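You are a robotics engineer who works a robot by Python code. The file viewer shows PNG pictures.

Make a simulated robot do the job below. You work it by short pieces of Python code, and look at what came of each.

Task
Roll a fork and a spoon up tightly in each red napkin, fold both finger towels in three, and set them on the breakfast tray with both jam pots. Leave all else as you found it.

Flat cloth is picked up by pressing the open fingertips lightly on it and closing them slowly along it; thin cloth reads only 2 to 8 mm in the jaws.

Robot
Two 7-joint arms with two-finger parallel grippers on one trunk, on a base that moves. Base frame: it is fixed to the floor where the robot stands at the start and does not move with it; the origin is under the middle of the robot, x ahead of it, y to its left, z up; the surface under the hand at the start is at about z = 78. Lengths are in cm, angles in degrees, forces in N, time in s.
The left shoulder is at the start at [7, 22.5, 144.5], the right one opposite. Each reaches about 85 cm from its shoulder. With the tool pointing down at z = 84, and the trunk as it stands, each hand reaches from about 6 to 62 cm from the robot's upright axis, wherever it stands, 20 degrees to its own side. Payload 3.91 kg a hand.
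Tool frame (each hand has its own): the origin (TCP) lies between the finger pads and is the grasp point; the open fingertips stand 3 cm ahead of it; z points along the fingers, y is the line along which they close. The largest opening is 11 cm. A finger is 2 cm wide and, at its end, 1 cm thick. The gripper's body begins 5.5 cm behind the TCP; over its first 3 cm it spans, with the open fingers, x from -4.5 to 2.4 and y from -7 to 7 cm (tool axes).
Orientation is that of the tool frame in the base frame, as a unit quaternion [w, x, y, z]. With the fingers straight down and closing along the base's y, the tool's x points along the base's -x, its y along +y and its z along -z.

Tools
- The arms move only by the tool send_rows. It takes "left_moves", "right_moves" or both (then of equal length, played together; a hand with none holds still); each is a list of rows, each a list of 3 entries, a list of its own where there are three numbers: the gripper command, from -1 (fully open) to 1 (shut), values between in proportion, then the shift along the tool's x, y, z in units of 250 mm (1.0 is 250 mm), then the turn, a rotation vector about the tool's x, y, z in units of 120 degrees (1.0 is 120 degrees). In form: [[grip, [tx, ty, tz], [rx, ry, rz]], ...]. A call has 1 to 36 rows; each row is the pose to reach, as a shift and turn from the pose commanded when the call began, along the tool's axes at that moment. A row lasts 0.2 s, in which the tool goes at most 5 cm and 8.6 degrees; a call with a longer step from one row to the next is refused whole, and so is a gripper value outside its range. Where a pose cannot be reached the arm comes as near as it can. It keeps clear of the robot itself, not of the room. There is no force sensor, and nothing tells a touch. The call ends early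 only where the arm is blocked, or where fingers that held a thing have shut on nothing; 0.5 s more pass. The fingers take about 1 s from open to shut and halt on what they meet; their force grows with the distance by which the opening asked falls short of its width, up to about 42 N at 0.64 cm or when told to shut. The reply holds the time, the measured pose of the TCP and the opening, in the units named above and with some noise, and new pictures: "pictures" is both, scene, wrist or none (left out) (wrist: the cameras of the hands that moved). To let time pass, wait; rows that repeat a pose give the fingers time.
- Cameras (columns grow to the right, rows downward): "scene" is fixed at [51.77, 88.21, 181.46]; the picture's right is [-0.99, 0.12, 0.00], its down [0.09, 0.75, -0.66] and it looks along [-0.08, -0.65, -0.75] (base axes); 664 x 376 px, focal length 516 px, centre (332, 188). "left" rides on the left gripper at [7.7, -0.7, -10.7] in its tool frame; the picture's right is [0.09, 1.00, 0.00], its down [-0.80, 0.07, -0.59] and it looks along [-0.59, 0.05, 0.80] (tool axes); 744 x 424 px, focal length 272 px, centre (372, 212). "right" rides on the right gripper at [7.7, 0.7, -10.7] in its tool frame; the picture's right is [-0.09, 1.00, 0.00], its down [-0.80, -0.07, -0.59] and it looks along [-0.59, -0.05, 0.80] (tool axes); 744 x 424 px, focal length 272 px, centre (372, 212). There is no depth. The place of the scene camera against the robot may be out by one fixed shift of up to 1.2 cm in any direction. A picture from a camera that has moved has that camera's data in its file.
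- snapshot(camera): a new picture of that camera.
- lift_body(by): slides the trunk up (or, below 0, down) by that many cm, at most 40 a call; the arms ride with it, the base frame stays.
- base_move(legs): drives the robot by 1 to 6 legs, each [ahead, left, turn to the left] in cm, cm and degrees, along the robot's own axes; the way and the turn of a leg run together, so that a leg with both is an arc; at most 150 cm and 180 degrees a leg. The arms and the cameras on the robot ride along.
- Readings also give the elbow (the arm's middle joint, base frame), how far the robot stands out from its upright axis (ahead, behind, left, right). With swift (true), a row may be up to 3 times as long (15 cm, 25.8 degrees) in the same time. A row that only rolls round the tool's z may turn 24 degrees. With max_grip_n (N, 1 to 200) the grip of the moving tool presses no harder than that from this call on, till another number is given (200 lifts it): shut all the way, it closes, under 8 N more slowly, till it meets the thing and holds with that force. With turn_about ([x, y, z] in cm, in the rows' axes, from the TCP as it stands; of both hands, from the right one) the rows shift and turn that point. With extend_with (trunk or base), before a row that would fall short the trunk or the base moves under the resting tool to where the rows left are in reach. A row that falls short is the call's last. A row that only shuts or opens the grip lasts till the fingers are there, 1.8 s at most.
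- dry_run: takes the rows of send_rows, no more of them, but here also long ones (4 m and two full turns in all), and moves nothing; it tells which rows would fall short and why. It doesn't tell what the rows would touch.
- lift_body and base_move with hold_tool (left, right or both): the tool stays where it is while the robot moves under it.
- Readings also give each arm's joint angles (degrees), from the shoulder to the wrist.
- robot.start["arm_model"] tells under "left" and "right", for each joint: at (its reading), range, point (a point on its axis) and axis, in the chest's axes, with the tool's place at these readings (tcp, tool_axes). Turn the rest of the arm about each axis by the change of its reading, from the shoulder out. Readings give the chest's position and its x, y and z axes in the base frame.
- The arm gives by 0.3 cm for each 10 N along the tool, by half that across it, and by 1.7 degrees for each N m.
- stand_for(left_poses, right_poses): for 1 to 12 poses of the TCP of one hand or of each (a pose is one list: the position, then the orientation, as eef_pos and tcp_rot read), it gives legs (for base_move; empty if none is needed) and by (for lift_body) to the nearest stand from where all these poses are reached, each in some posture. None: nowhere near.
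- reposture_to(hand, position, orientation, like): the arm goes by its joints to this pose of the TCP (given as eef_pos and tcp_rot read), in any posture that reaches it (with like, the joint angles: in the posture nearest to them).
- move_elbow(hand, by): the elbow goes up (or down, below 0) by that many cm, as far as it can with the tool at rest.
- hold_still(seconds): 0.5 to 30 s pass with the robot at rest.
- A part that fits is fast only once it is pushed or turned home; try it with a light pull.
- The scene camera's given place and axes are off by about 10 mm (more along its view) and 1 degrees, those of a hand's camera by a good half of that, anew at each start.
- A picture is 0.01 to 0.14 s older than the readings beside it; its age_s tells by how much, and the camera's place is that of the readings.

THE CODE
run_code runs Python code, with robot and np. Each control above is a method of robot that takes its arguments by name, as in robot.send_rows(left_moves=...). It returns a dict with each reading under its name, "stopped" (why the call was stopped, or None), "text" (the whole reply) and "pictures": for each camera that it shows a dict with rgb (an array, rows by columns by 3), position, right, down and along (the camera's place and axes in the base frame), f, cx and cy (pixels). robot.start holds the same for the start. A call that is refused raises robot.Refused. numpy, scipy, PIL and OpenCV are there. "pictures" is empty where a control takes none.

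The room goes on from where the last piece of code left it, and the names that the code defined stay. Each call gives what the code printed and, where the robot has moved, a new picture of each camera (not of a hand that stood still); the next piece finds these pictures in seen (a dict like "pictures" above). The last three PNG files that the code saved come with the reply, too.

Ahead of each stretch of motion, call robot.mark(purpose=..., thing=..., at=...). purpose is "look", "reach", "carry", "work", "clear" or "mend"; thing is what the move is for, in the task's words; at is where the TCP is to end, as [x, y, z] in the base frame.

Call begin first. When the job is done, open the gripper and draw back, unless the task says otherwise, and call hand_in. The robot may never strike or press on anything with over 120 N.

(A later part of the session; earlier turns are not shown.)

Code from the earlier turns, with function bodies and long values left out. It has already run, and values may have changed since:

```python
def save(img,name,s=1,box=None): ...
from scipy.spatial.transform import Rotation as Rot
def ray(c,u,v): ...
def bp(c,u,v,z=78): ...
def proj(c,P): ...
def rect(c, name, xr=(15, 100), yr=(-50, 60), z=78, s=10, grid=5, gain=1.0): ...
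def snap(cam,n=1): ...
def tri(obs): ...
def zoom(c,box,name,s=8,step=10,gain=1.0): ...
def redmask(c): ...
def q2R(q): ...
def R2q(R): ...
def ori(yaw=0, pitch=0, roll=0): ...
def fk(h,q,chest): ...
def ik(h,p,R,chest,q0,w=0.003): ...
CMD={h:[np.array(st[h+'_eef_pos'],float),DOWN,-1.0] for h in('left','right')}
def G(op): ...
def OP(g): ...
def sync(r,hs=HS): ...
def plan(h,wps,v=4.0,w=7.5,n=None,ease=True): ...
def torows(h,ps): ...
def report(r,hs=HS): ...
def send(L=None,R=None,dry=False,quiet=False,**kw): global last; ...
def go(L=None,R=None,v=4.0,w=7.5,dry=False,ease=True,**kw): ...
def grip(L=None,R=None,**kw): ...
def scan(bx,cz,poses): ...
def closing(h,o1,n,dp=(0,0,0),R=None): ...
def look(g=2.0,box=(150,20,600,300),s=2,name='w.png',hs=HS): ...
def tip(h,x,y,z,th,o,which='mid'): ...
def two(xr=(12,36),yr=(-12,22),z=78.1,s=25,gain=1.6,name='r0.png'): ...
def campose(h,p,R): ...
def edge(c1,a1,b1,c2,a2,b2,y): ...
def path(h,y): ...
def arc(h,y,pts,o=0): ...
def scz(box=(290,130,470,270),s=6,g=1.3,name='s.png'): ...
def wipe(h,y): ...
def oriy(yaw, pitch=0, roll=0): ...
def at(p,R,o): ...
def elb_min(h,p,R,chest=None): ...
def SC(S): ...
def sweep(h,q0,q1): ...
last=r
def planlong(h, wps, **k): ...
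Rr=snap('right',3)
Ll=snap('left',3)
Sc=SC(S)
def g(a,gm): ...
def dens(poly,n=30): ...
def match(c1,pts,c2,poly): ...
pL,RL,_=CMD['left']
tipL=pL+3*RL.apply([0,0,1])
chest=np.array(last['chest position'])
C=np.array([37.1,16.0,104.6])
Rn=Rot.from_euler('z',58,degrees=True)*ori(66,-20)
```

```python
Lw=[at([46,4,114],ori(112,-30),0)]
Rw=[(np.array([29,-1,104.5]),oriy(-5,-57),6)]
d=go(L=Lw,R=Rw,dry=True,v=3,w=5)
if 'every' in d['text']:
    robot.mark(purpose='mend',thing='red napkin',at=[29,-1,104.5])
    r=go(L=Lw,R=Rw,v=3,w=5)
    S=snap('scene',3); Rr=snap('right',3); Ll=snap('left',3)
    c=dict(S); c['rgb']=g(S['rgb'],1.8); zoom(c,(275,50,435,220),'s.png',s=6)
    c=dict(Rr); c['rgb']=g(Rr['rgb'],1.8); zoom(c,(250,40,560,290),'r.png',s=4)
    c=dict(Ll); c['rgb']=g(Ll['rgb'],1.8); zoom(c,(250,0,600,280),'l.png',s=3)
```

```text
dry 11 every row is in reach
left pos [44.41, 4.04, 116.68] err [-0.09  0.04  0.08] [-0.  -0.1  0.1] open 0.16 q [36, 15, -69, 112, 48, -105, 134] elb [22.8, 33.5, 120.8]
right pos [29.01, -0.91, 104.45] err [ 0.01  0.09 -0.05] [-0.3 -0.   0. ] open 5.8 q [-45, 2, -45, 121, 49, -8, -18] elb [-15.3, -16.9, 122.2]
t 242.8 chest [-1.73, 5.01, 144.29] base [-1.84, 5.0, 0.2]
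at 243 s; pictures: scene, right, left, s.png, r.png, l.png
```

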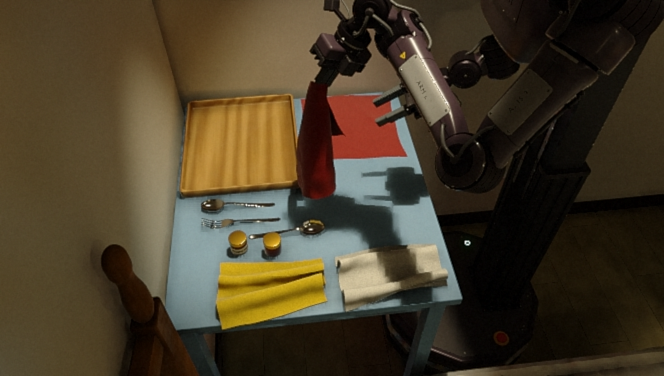

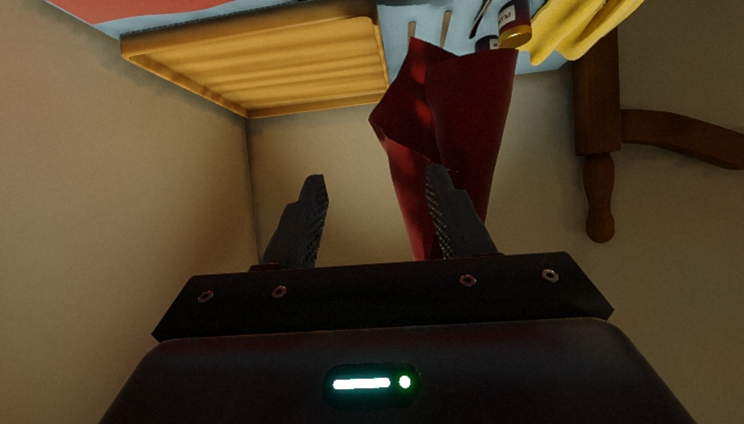

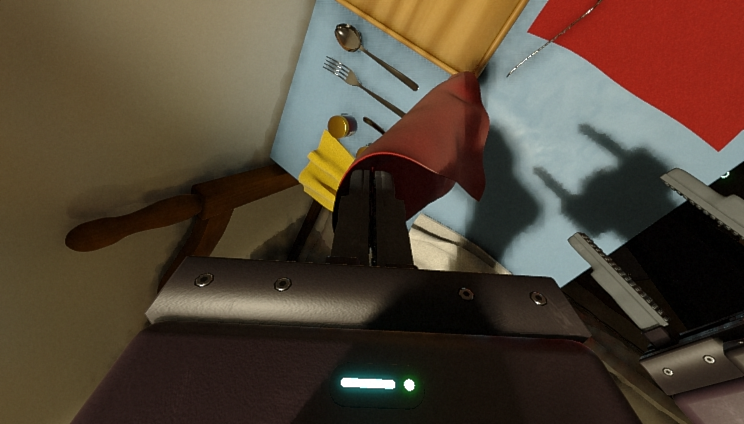

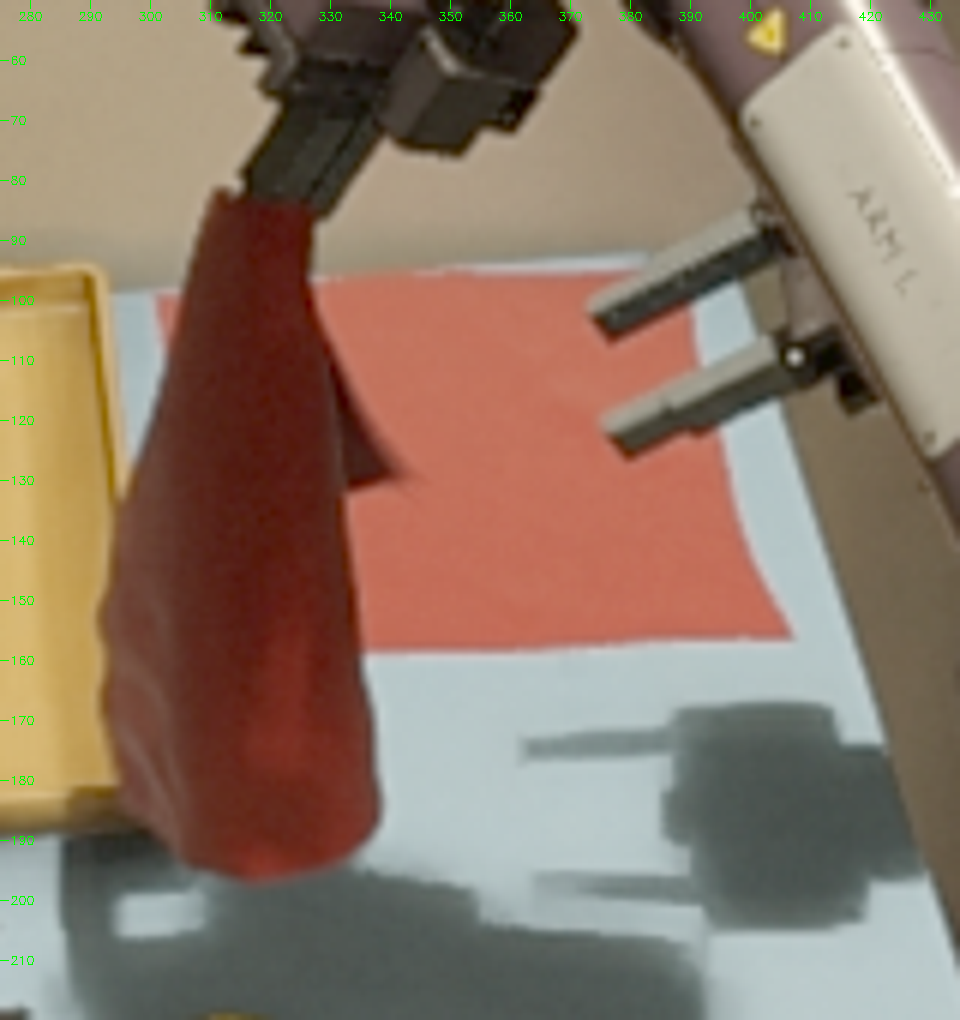

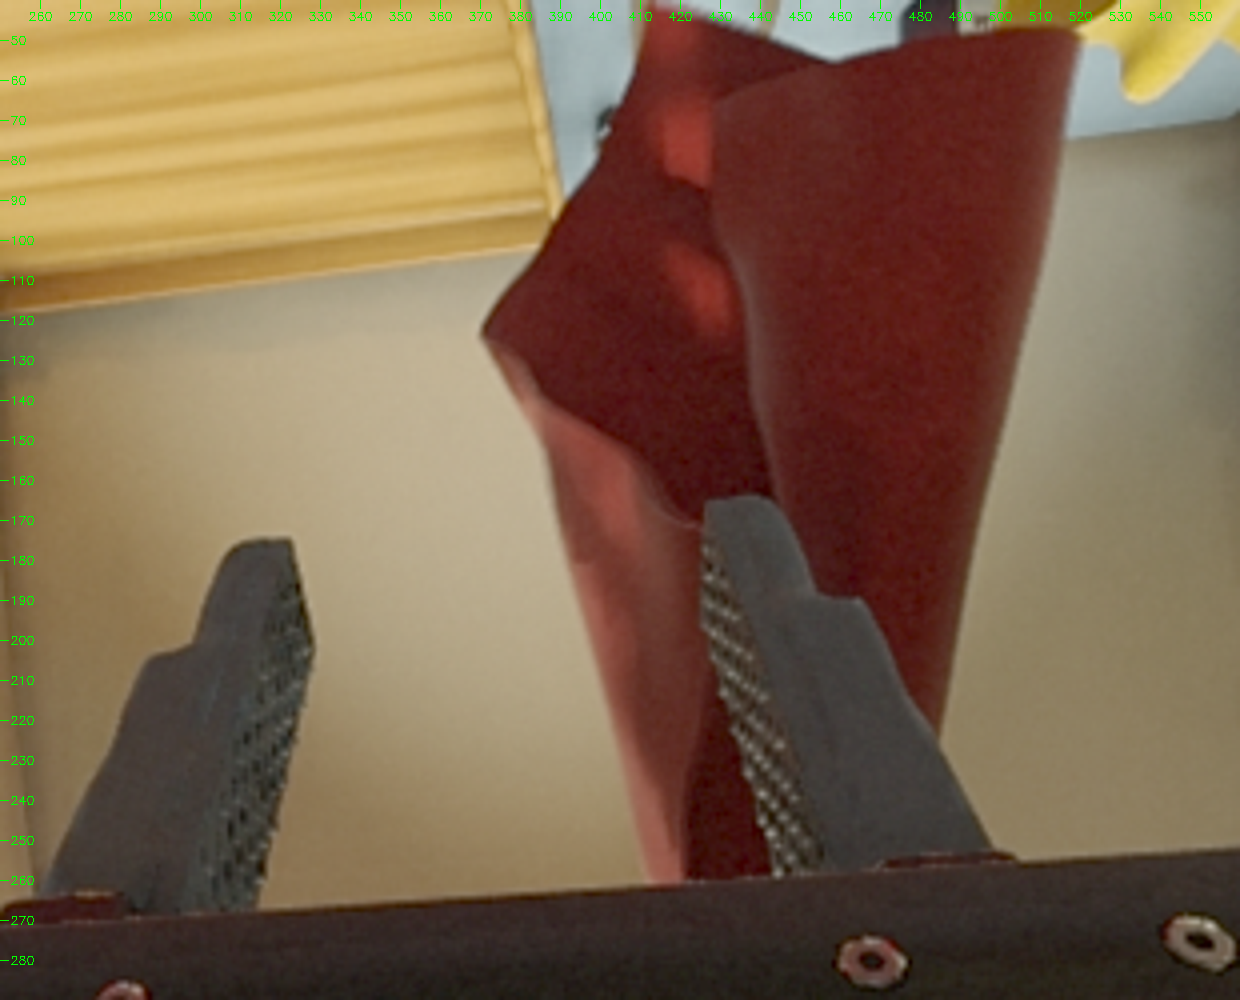

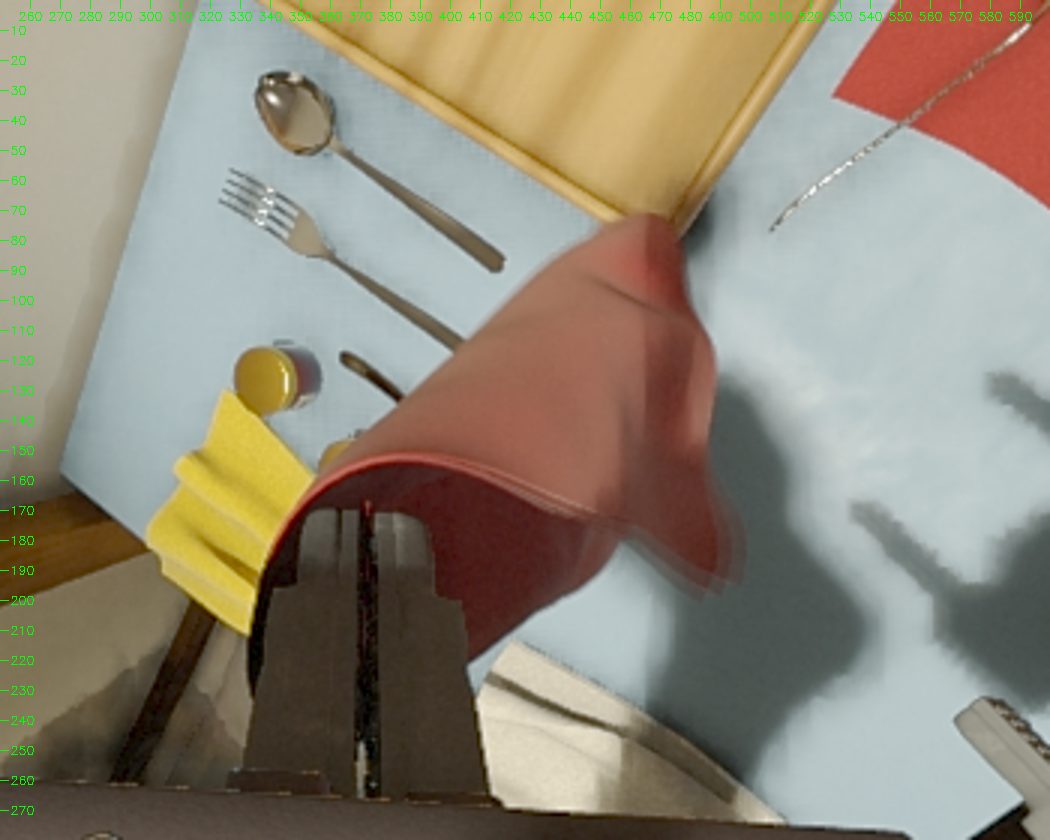

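```python
S=snap('scene',3); Rr=snap('right',3); Ll=snap('left',3); Sc=SC(S)
c=dict(S); c['rgb']=g(S['rgb'],1.8); zoom(c,(305,85,375,155),'s.png',s=12)
c=dict(Rr); c['rgb']=g(Rr['rgb'],2.2); zoom(c,(350,100,490,270),'r.png',s=6)
c=dict(Ll); c['rgb']=g(Ll['rgb'],1.8); zoom(c,(380,60,540,230),'l.png',s=6)
```

```text
at 246 s; pictures: s.png, r.png, l.png
```

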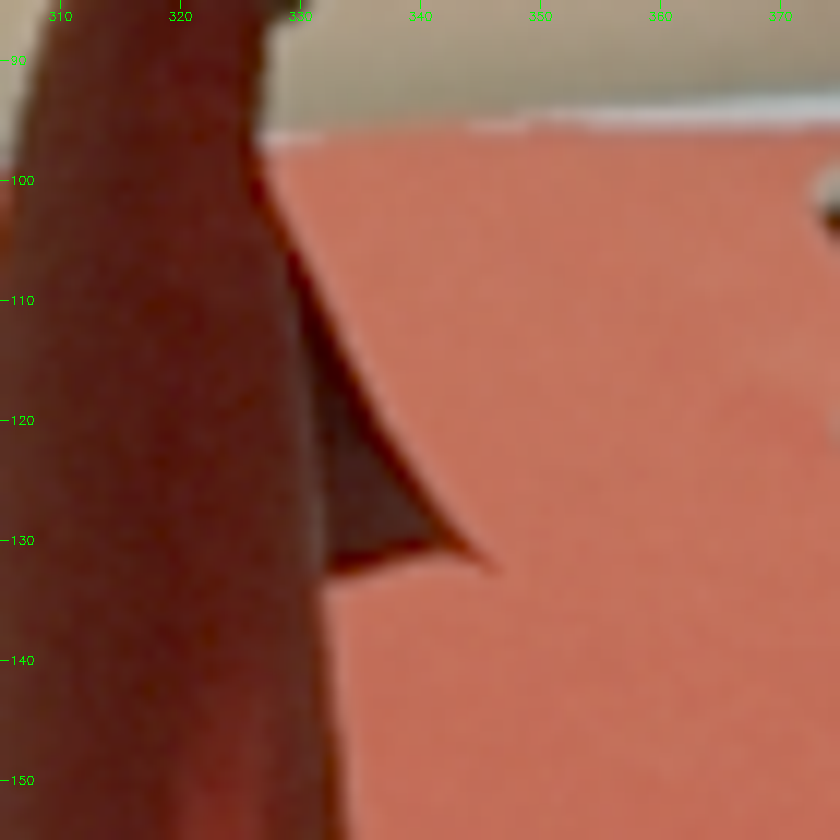

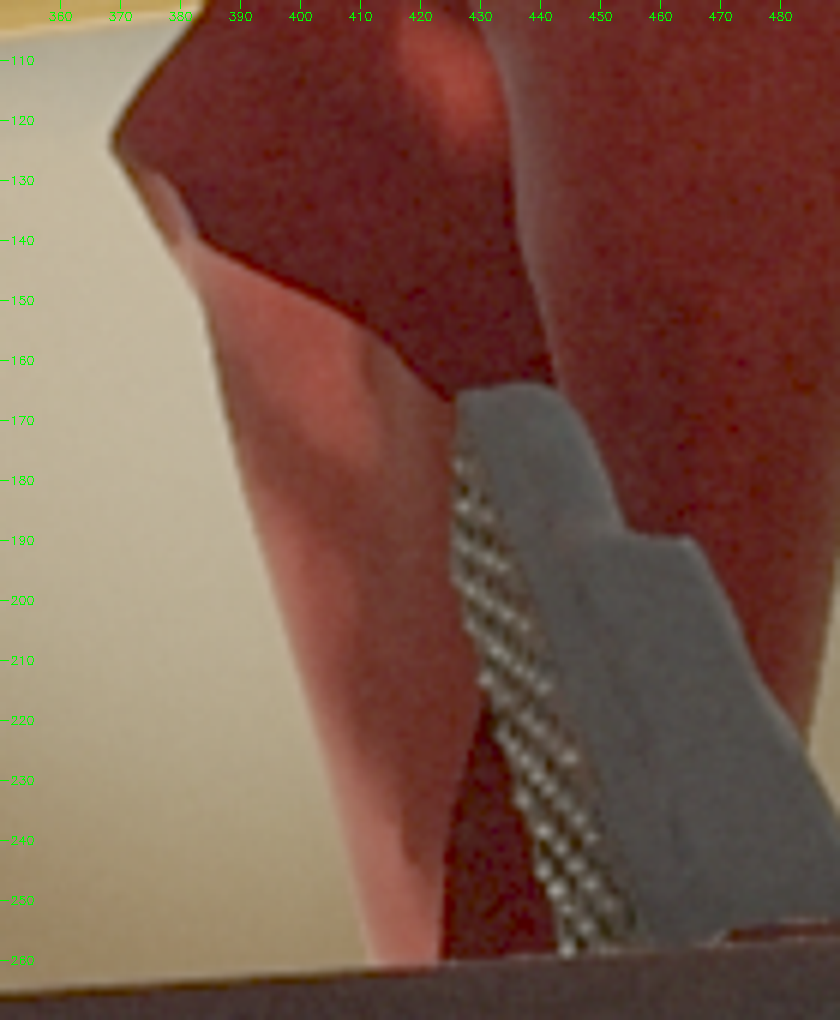

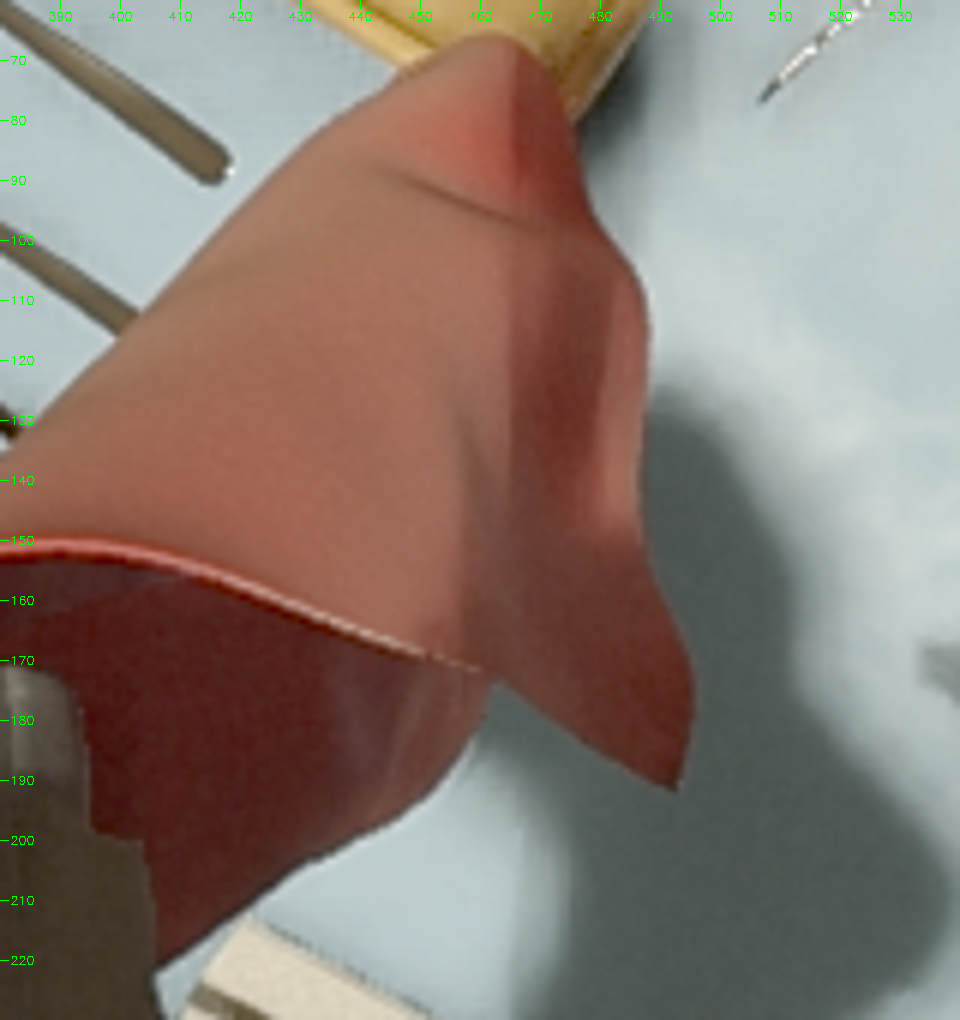

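```python
C,e=tri([(Ll,492.7,192),(Sc,346.8,133)]); print(C,e,proj(Rr,C))
print('bottom')
B=match(Rr,[(425,167),(412,155),(400,148),(385,140),(377,129),(368.5,124)],Ll,[(492.7,192),(495.5,175),(494,166),(487,148),(486.5,135),(488,115),(486,105),(478,95),(474,78),(466,67),(460,66)])
print('top')
T=match(Ll,[(492.7,192),(478,184),(462,173),(440,165),(410,154),(380,151)],Sc,[(346.8,133),(341,126),(334,114),(327.5,100),(322,88),(318,80)])
```

```text
[ 38.86639333   3.84910105 102.31211623] [array([0.9, 0.7]), array([-0.4,  0.1])] [443.6082716  171.25884024]
bottom
(425, 167) [ 39.9   2.5 101.8] [1.000e-01 4.950e+02 1.719e+02]
(412, 155) [ 41.7   1.4 100.4] [1.000e-01 4.872e+02 1.486e+02]
(400, 148) [42.7  0.4 99.5] [1.000e-01 4.868e+02 1.309e+02]
(385, 140) [44.1 -1.1 98.3] [1.000e-01 4.866e+02 1.078e+02]
(377, 129) [46.3 -2.1 96.6] [  0.  475.9  86.2]
(368.5, 124) [48.4 -3.2 95.4] [  3. 466.  67.]
top
(492.7, 192) [ 39.    3.8 102.6] [1.000e-01 3.458e+02 1.318e+02]
(478, 184) [ 40.6   3.2 105.3] [  0.  338.6 121.9]
(462, 173) [ 42.1   2.4 108.6] [2.000e-01 3.313e+02 1.082e+02]
(440, 165) [ 43.3   1.8 111.9] [2.000e-01 3.252e+02 9.500e+01]
(410, 154) [ 44.6   1.3 115. ] [1.00e-01 3.19e+02 8.19e+01]
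(380, 151) [ 45.2   1.8 116. ] [ 15.7 318.   80. ]
at 246 s; pictures: none, as the robot has not moved
```

```python
Rg=oriy(-20,-58); zt=Rg.apply([0,0,1]); P=np.array([39.4,3.1,103.15])
Rw=[(P-5*zt,Rg,4.6),(P,Rg,4.2,2.0)]
d=go(R=Rw,dry=True,v=3)
if 'every' in d['text']:
    robot.mark(purpose='mend',thing='red napkin',at=P.tolist())
    r=go(R=Rw,v=3)
    S=snap('scene',2); Rr=snap('right',2); Ll=snap('left',2)
    c=dict(S); c['rgb']=g(S['rgb'],1.8); zoom(c,(295,70,415,170),'s.png',s=8)
    c=dict(Rr); c['rgb']=g(Rr['rgb'],2.2); zoom(c,(280,80,490,280),'r.png',s=5)
    c=dict(Ll); c['rgb']=g(Ll['rgb'],1.8); zoom(c,(380,60,600,280),'l.png',s=4)
```

```text
dry 7 right hand would fall short: row 3, 4, 5 (row 3: the arm would meet the robot's body; short by 2.3 cm and 4.0 degrees; another posture of the arm reaches the last pose; with extend_with the robot looks for a place from which the rows are in reach)
at 246 s; pictures: scene
```

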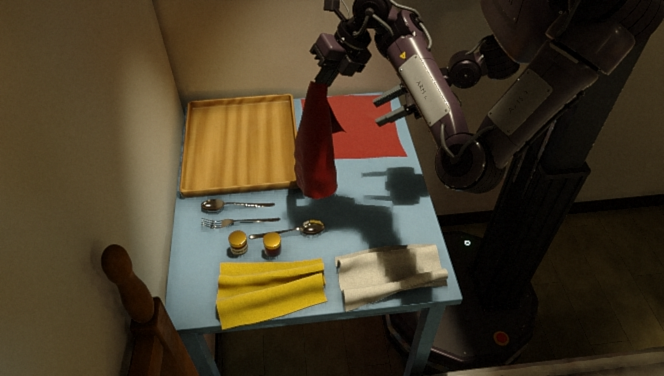

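```python
for hd in (-14,-10,-6):
    Rg=oriy(hd,-58); zt=Rg.apply([0,0,1]); P=np.array([39.5,3.0,103.15])
    Rw=[(P-4.5*zt,Rg,5.0),(P,Rg,4.6,2.0)]
    d=go(R=Rw,dry=True,v=3)
    if 'every' in d['text']: break
if 'every' in d['text']:
    print(hd)
    robot.mark(purpose='mend',thing='red napkin',at=P.tolist())
    r=go(R=Rw,v=3)
    S=snap('scene',2); Rr=snap('right',2); Ll=snap('left',2)
    c=dict(S); c['rgb']=g(S['rgb'],1.8); zoom(c,(295,70,415,170),'s.png',s=8)
    c=dict(Rr); c['rgb']=g(Rr['rgb'],2.2); zoom(c,(280,80,490,280),'r.png',s=5)
    c=dict(Ll); c['rgb']=g(Ll['rgb'],1.8); zoom(c,(380,60,600,280),'l.png',s=4)
```

```text
dry 7 every row is in reach
-14
right pos [39.54, 3.13, 103.07] err [ 0.04  0.13 -0.08] [-0.3  0.4  0.2] open 4.48 q [-15, -6, -51, 98, 68, -19, -11] elb [-1.7, -12.7, 115.4]
t 248.6 chest [-1.63, 5.07, 144.3] base [-1.84, 5.0, 0.2]
at 249 s; pictures: scene, right, s.png, r.png, l.png
```

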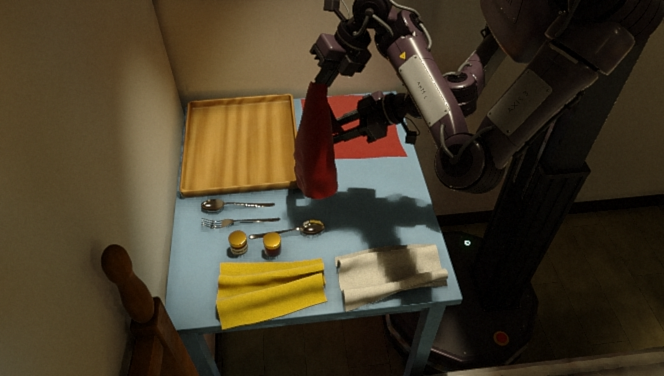

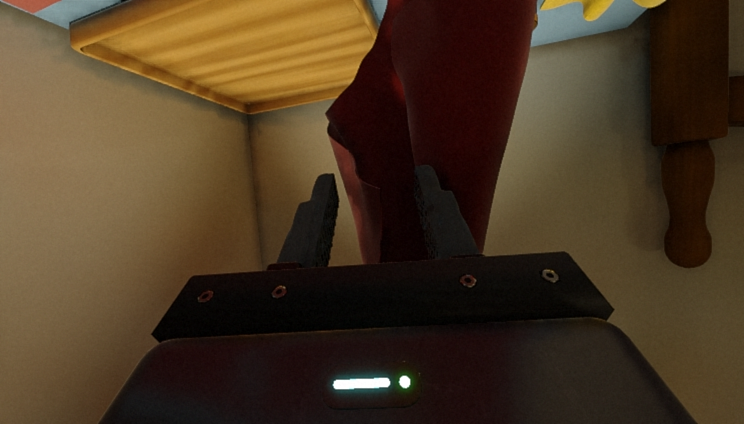

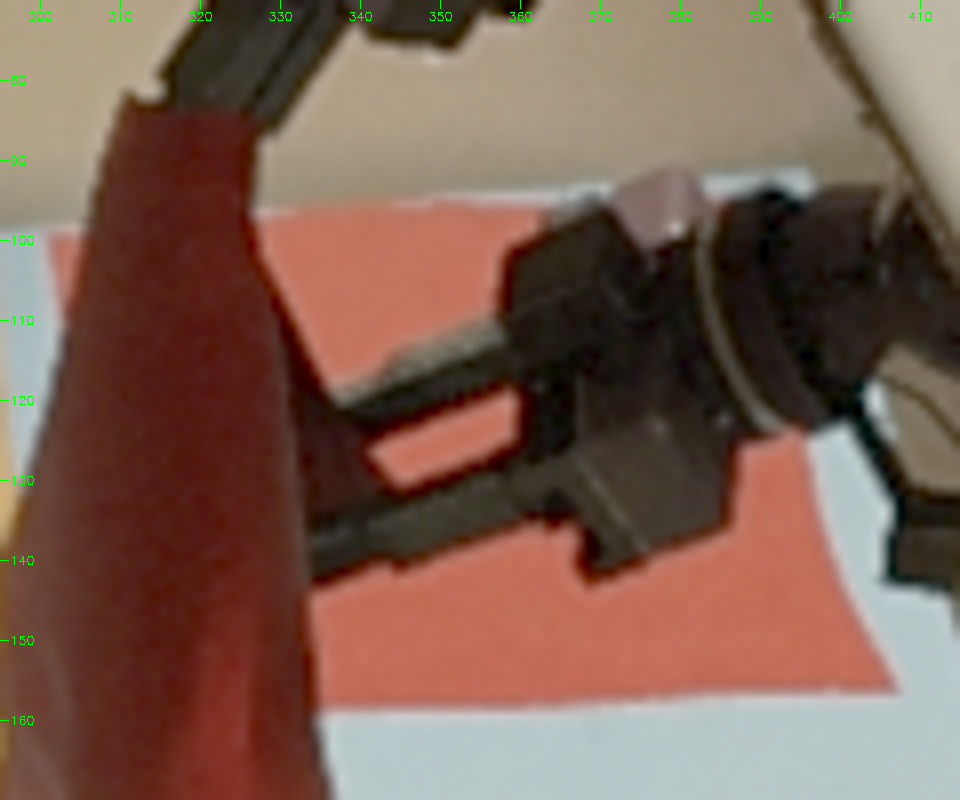

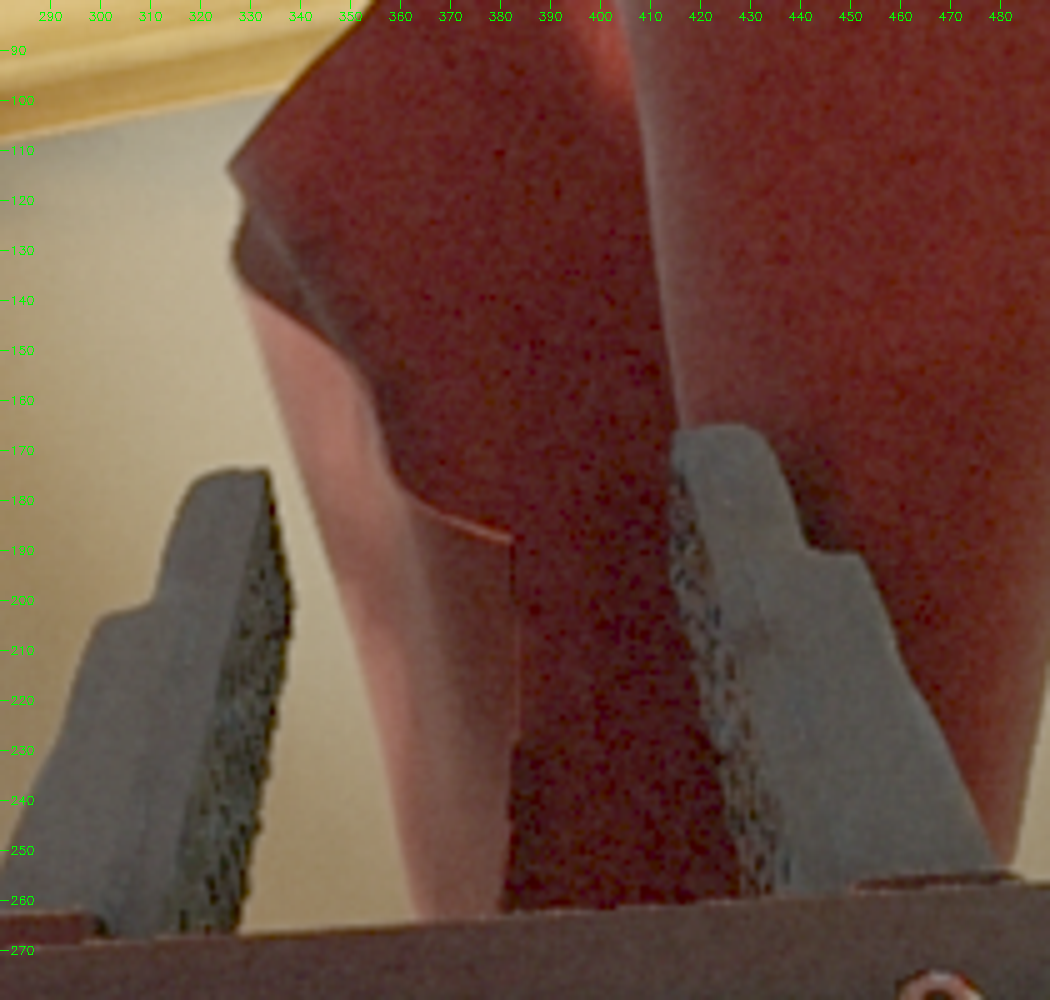

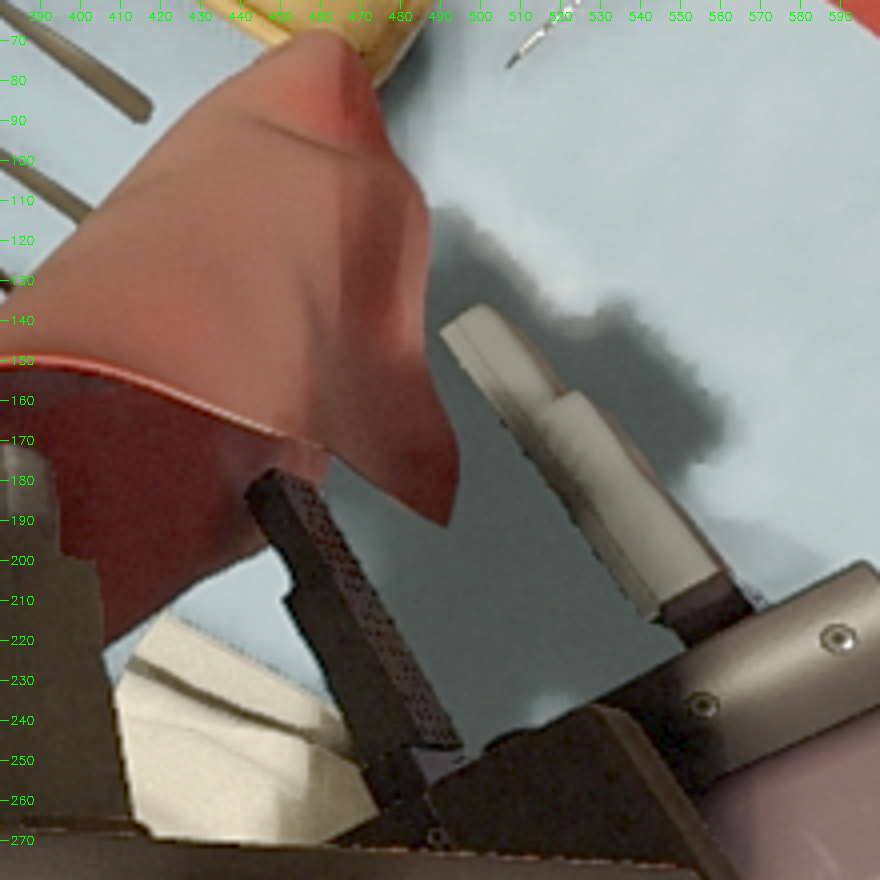

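```python
robot.mark(purpose='mend',thing='red napkin',at=P.tolist())
r=grip(R=0,max_grip_n=25)
Lw=[at([45.5,7,114],ori(60,-30),0),at([45,10,113],ori(10,-28),0),at([44,12.5,112],ori(-40,-24),0),at([43,14.5,111],ori(-90,-20),0)]
Rw=[at([40.5,0.5,103.5],oriy(5,-55),0),at([41,-1.5,106],oriy(22,-50),0),at([42,-3,108.5],oriy(38,-45),0),at([43,-4.5,111],oriy(52,-40),0)]
d=go(L=Lw,R=Rw,dry=True)
print(elb_min('right',Rw[-1][0],Rw[-1][1]))
Rr=snap('right',2); Ll=snap('left',2)
c=dict(Rr); c['rgb']=g(Rr['rgb'],2.2); zoom(c,(280,80,490,280),'r.png',s=4)
c=dict(Ll); c['rgb']=g(Ll['rgb'],1.8); zoom(c,(380,60,600,280),'l.png',s=4)
```

```text
right pos [39.49, 3.04, 103.12] err [-0.01  0.04 -0.03] [0.1 0.3 0.1] open 0.18 q [-16, -6, -51, 99, 68, -19, -10] elb [-1.8, -12.8, 115.4]
t 251.4 chest [-1.65, 5.06, 144.3] base [-1.84, 5.0, 0.2]
dry 234 left hand would fall short: row 24, 25, 26, 27, 28, 29, 35, 36 (row 24: the arm would meet the robot's body; short by 0.2 cm and 4.0 degrees; another posture of the arm reaches the last pose; with extend_with the robot looks for a place from which the rows are in reach)
-44.13977853244046
at 251 s; pictures: scene, right, r.png, l.png
```

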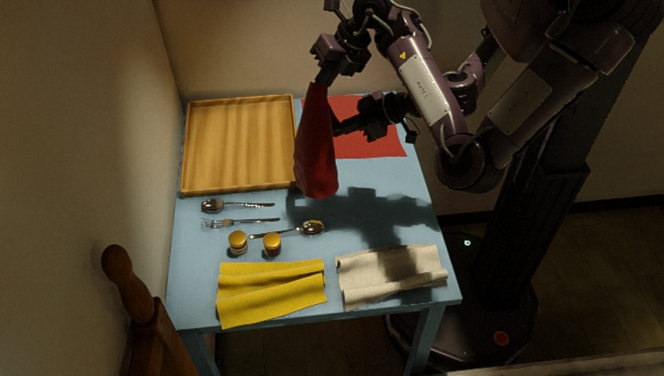

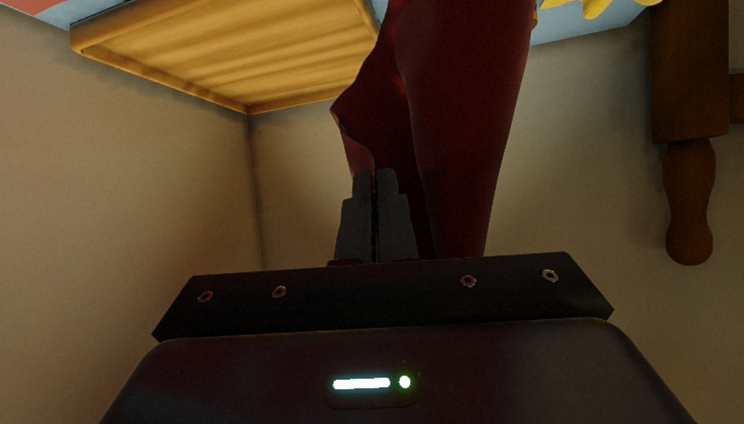

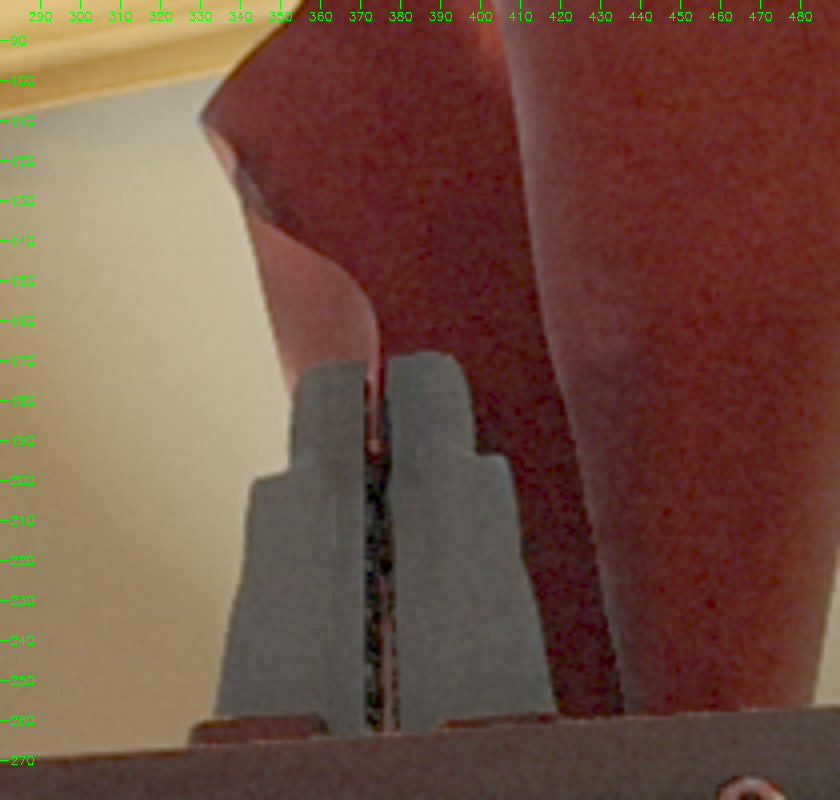

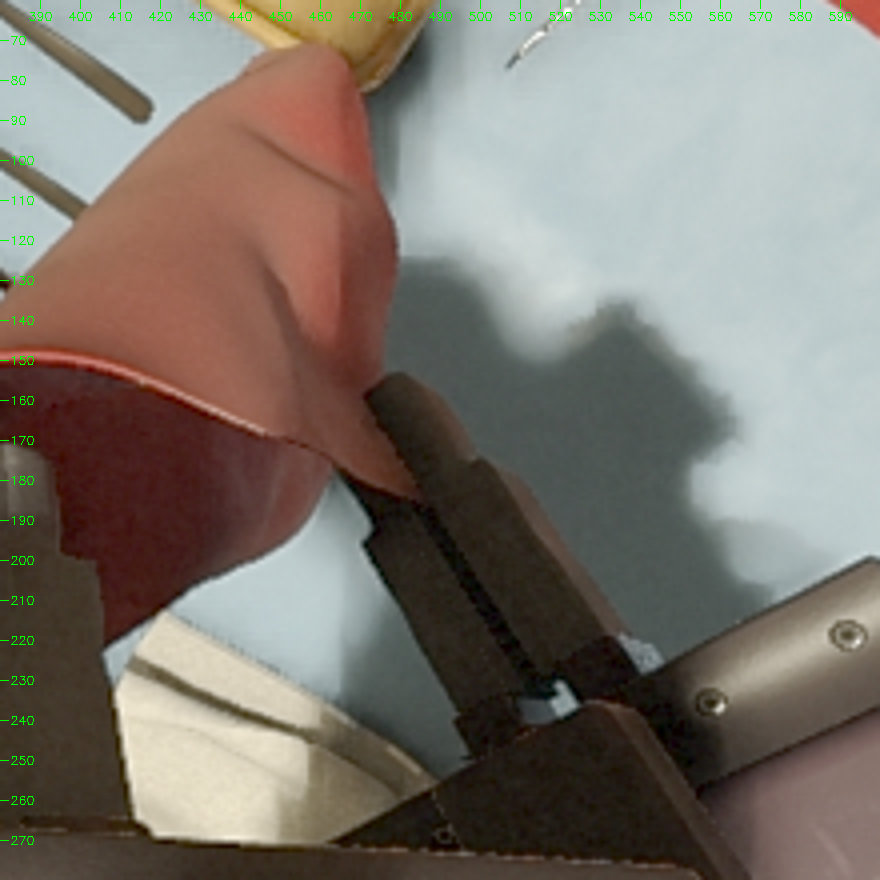

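```python
Lw=[at([45.5,8,114],ori(60,-33),0),at([45,12,113],ori(10,-35),0),at([44,15,112],ori(-40,-30),0)]
Rw=[at([41,1.5,103.5],oriy(0,-56),0),at([41.5,0.5,106],oriy(15,-52),0),at([42,-0.5,108.5],oriy(28,-48),0)]
d=go(L=Lw,R=Rw,dry=True)
if 'every' in d['text']:
    robot.mark(purpose='mend',thing='red napkin',at=Lw[-1][0].tolist())
    r=go(L=Lw,R=Rw)
    scz((250,40,480,240),5,1.6)
```

```text
dry 22 every row is in reach
left pos [42.41, 15.06, 114.68] err [-0.09  0.06  0.08] [-0.1  0.1  0.3] open 0.16 q [2, 18, -30, 128, -2, -95, -3] elb [7.7, 35.9, 115.6]
right pos [39.97, -1.54, 110.46] err [-0.06  0.01 -0.05] [0.1 0.2 0.2] open 0.18 q [-20, 19, -21, 130, -13, -55, 17] elb [-2.8, -26.7, 116.8]
t 256.2 chest [-1.71, 5.01, 144.33] base [-1.84, 5.0, 0.2]
at 256 s; pictures: scene, right, left, s.png
```

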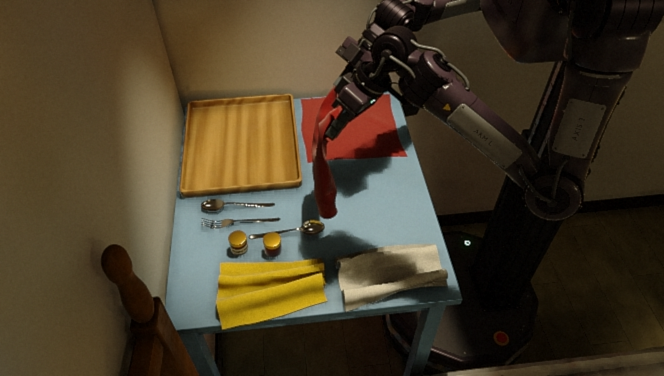

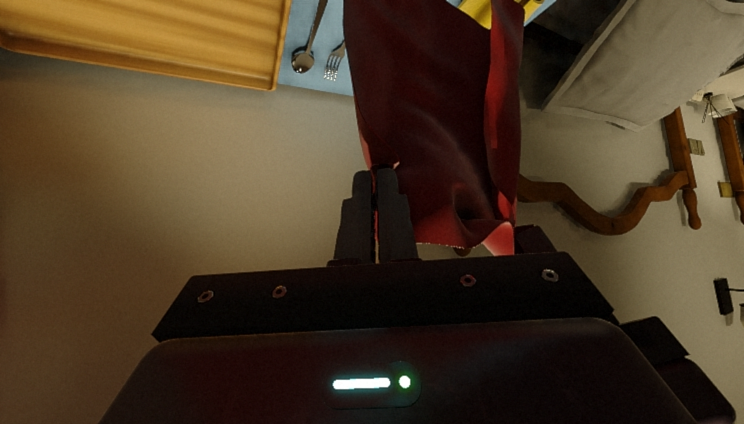

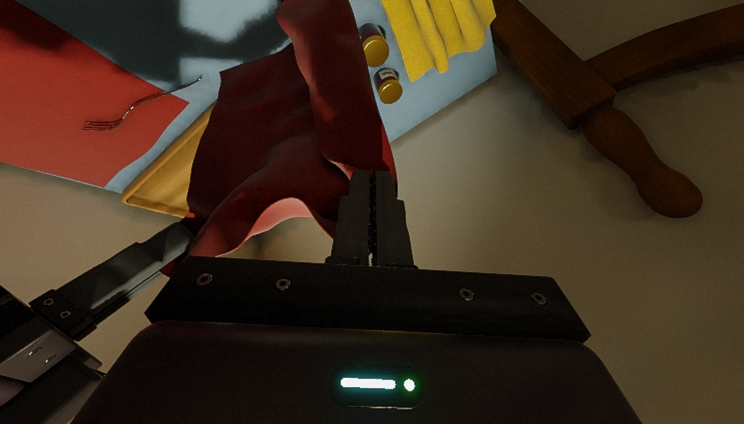

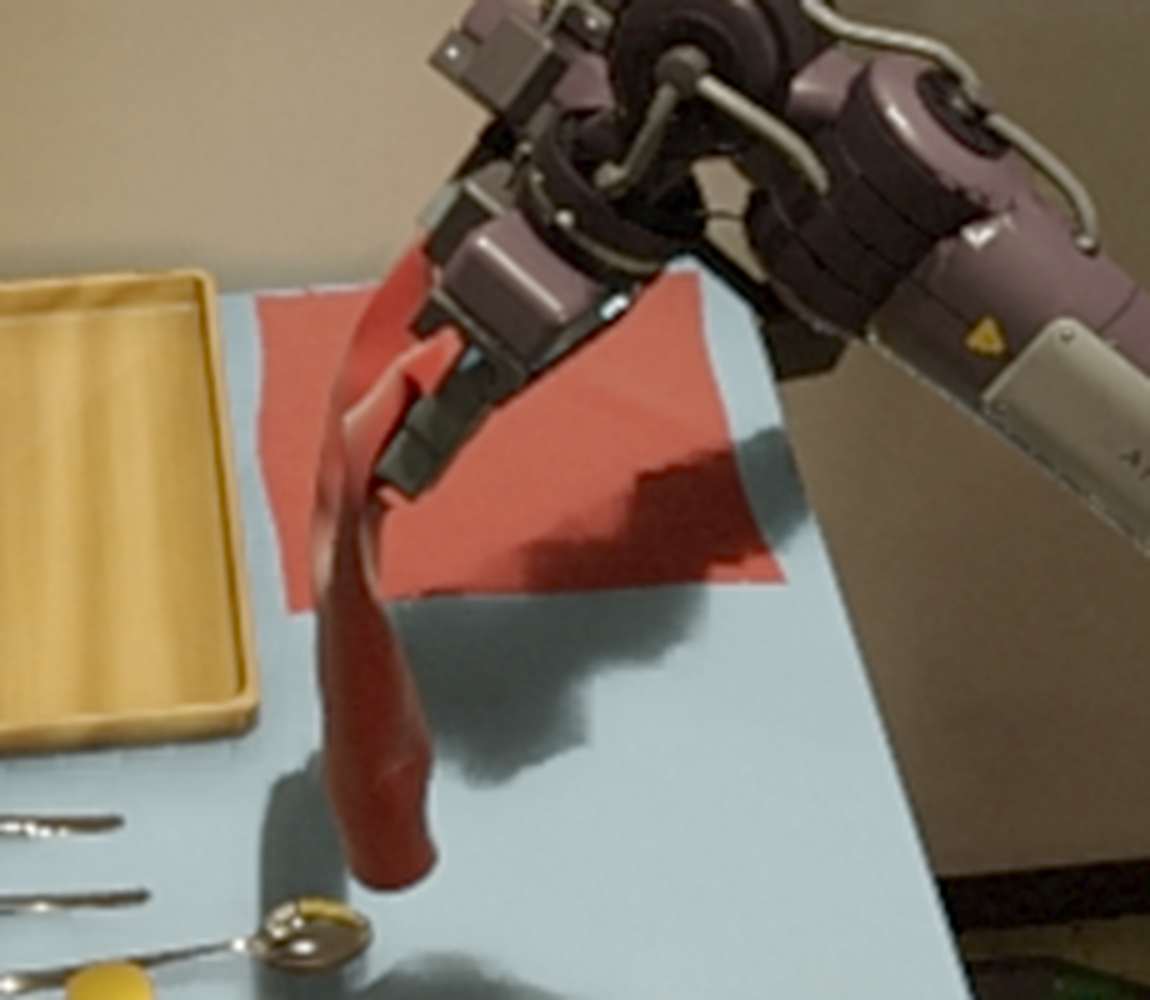

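```python
Rr=snap('right',3); Ll=snap('left',3)
c=dict(Rr); c['rgb']=g(Rr['rgb'],2.2); zoom(c,(320,0,580,280),'r.png',s=4,step=20)
c=dict(Ll); c['rgb']=g(Ll['rgb'],2.2); zoom(c,(140,0,440,290),'l.png',s=4,step=20)
```

```text
at 257 s; pictures: r.png, l.png
```

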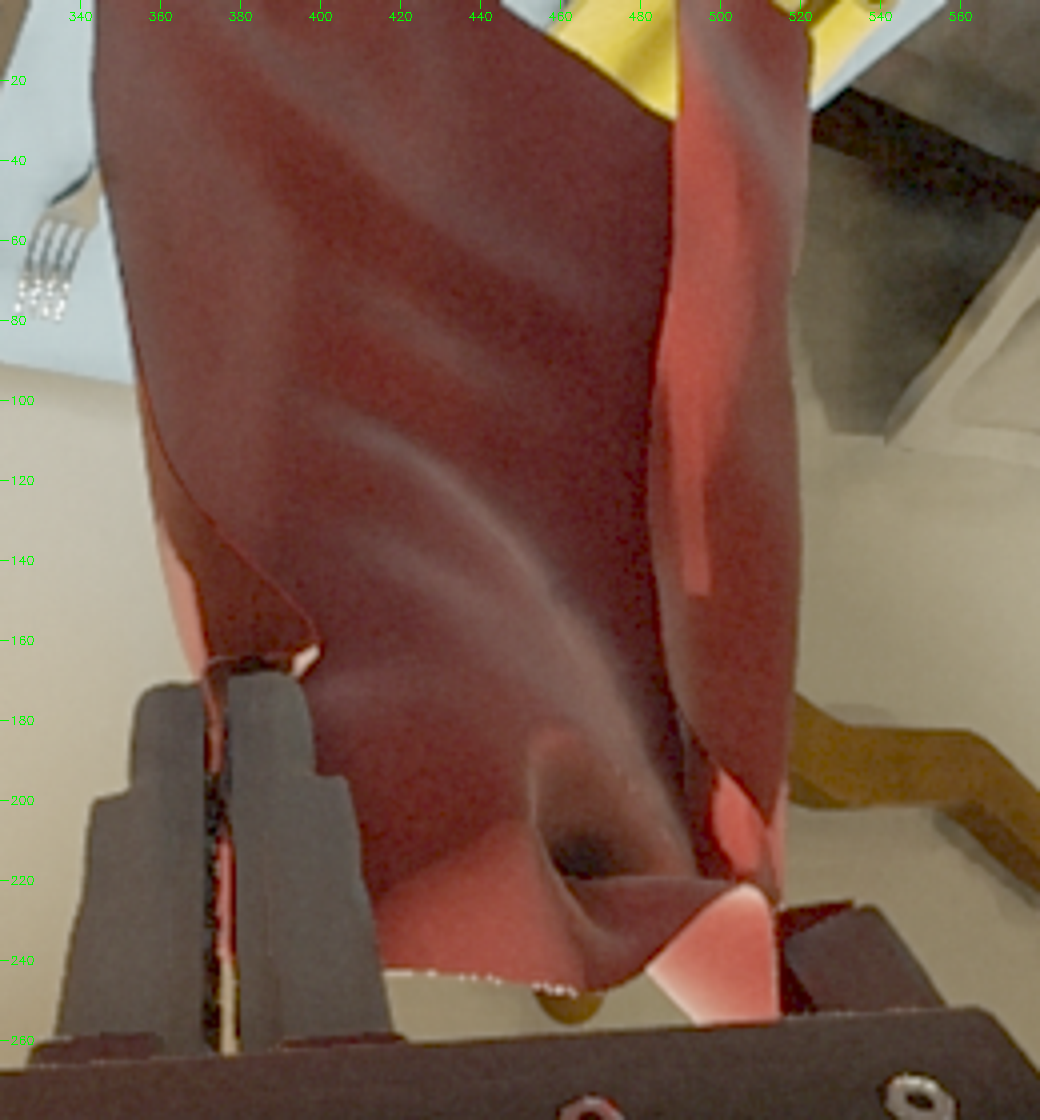

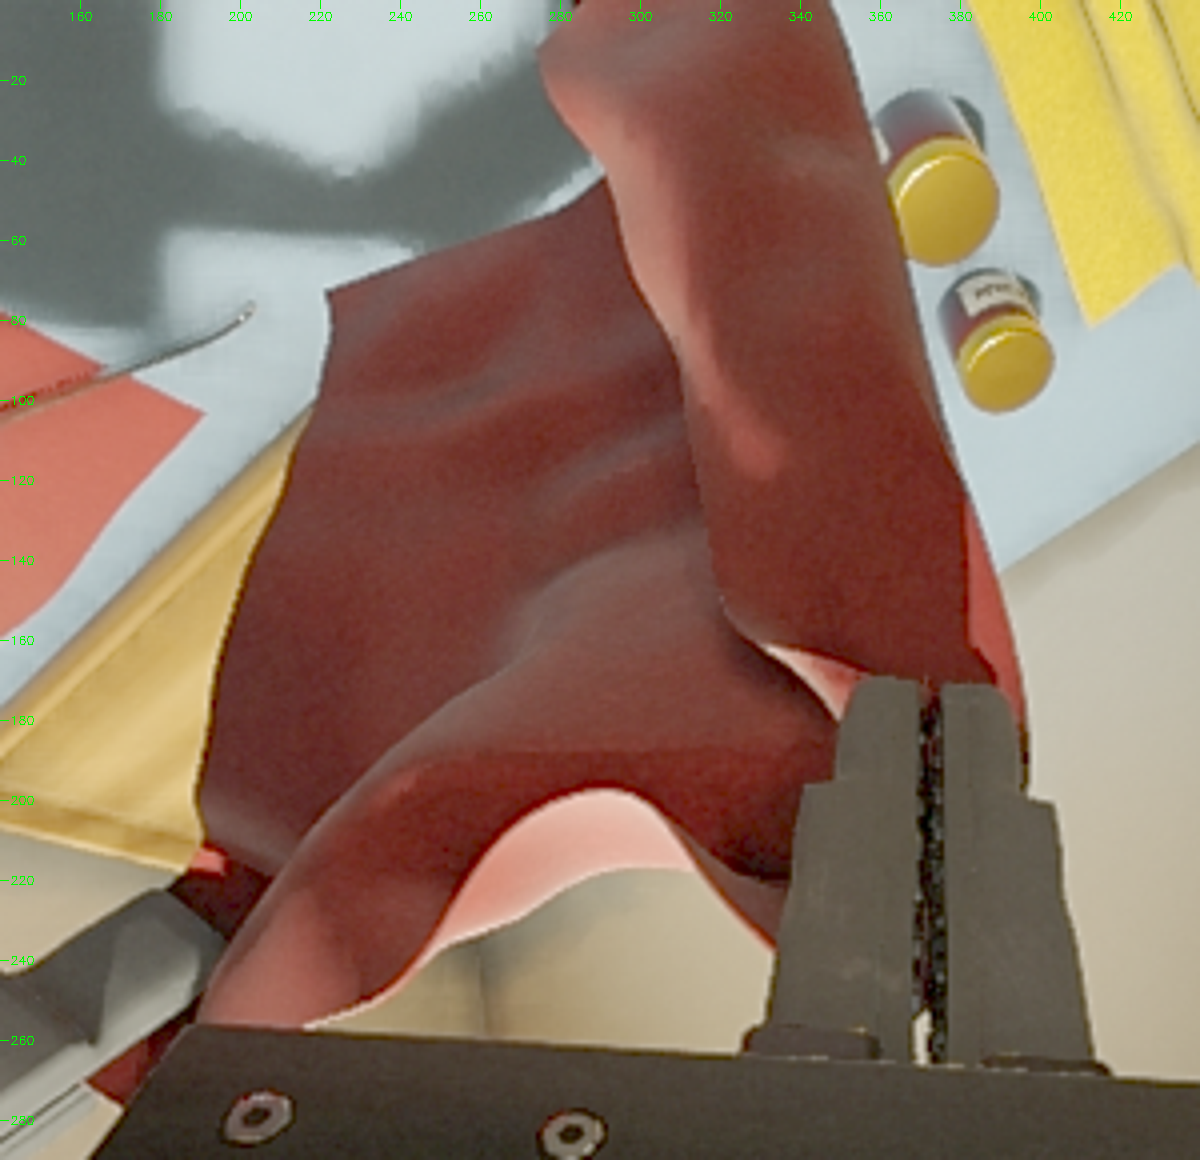

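```python
Lw=[at([43,16.5,111],ori(-75,-24),0),at([42,17.5,110.5],ori(-110,-20),0)]
Rw=[at([42,-3,109.5],oriy(34,-42),0),at([42,-5,110],oriy(40,-36),0)]
d=go(L=Lw,R=Rw,dry=True)
if 'every' in d['text']:
    robot.mark(purpose='mend',thing='red napkin',at=Lw[-1][0].tolist())
    r=go(L=Lw,R=Rw)
    scz((250,40,480,240),5,1.6)
    look(2.2,(200,0,600,290),2.5,'w.png')
```

```text
dry 11 every row is in reach
left pos [40.88, 17.34, 113.37] err [-0.09 -0.16  0.05] [ 0.2 -0.3 -0.1] open 0.18 q [-4, 4, -16, 127, -16, -103, -78] elb [4.6, 29.0, 114.3]
right pos [40.61, -6.0, 112.32] err [-0.04  0.13 -0.11] [-0.2  0.3 -0.1] open 0.18 q [5, 27, -10, 125, -84, -50, 74] elb [9.3, -30.6, 117.6]
t 260.0 chest [-1.63, 4.93, 144.31] base [-1.84, 5.0, 0.2]
at 261 s; pictures: scene, right, left, s.png, w.png
```

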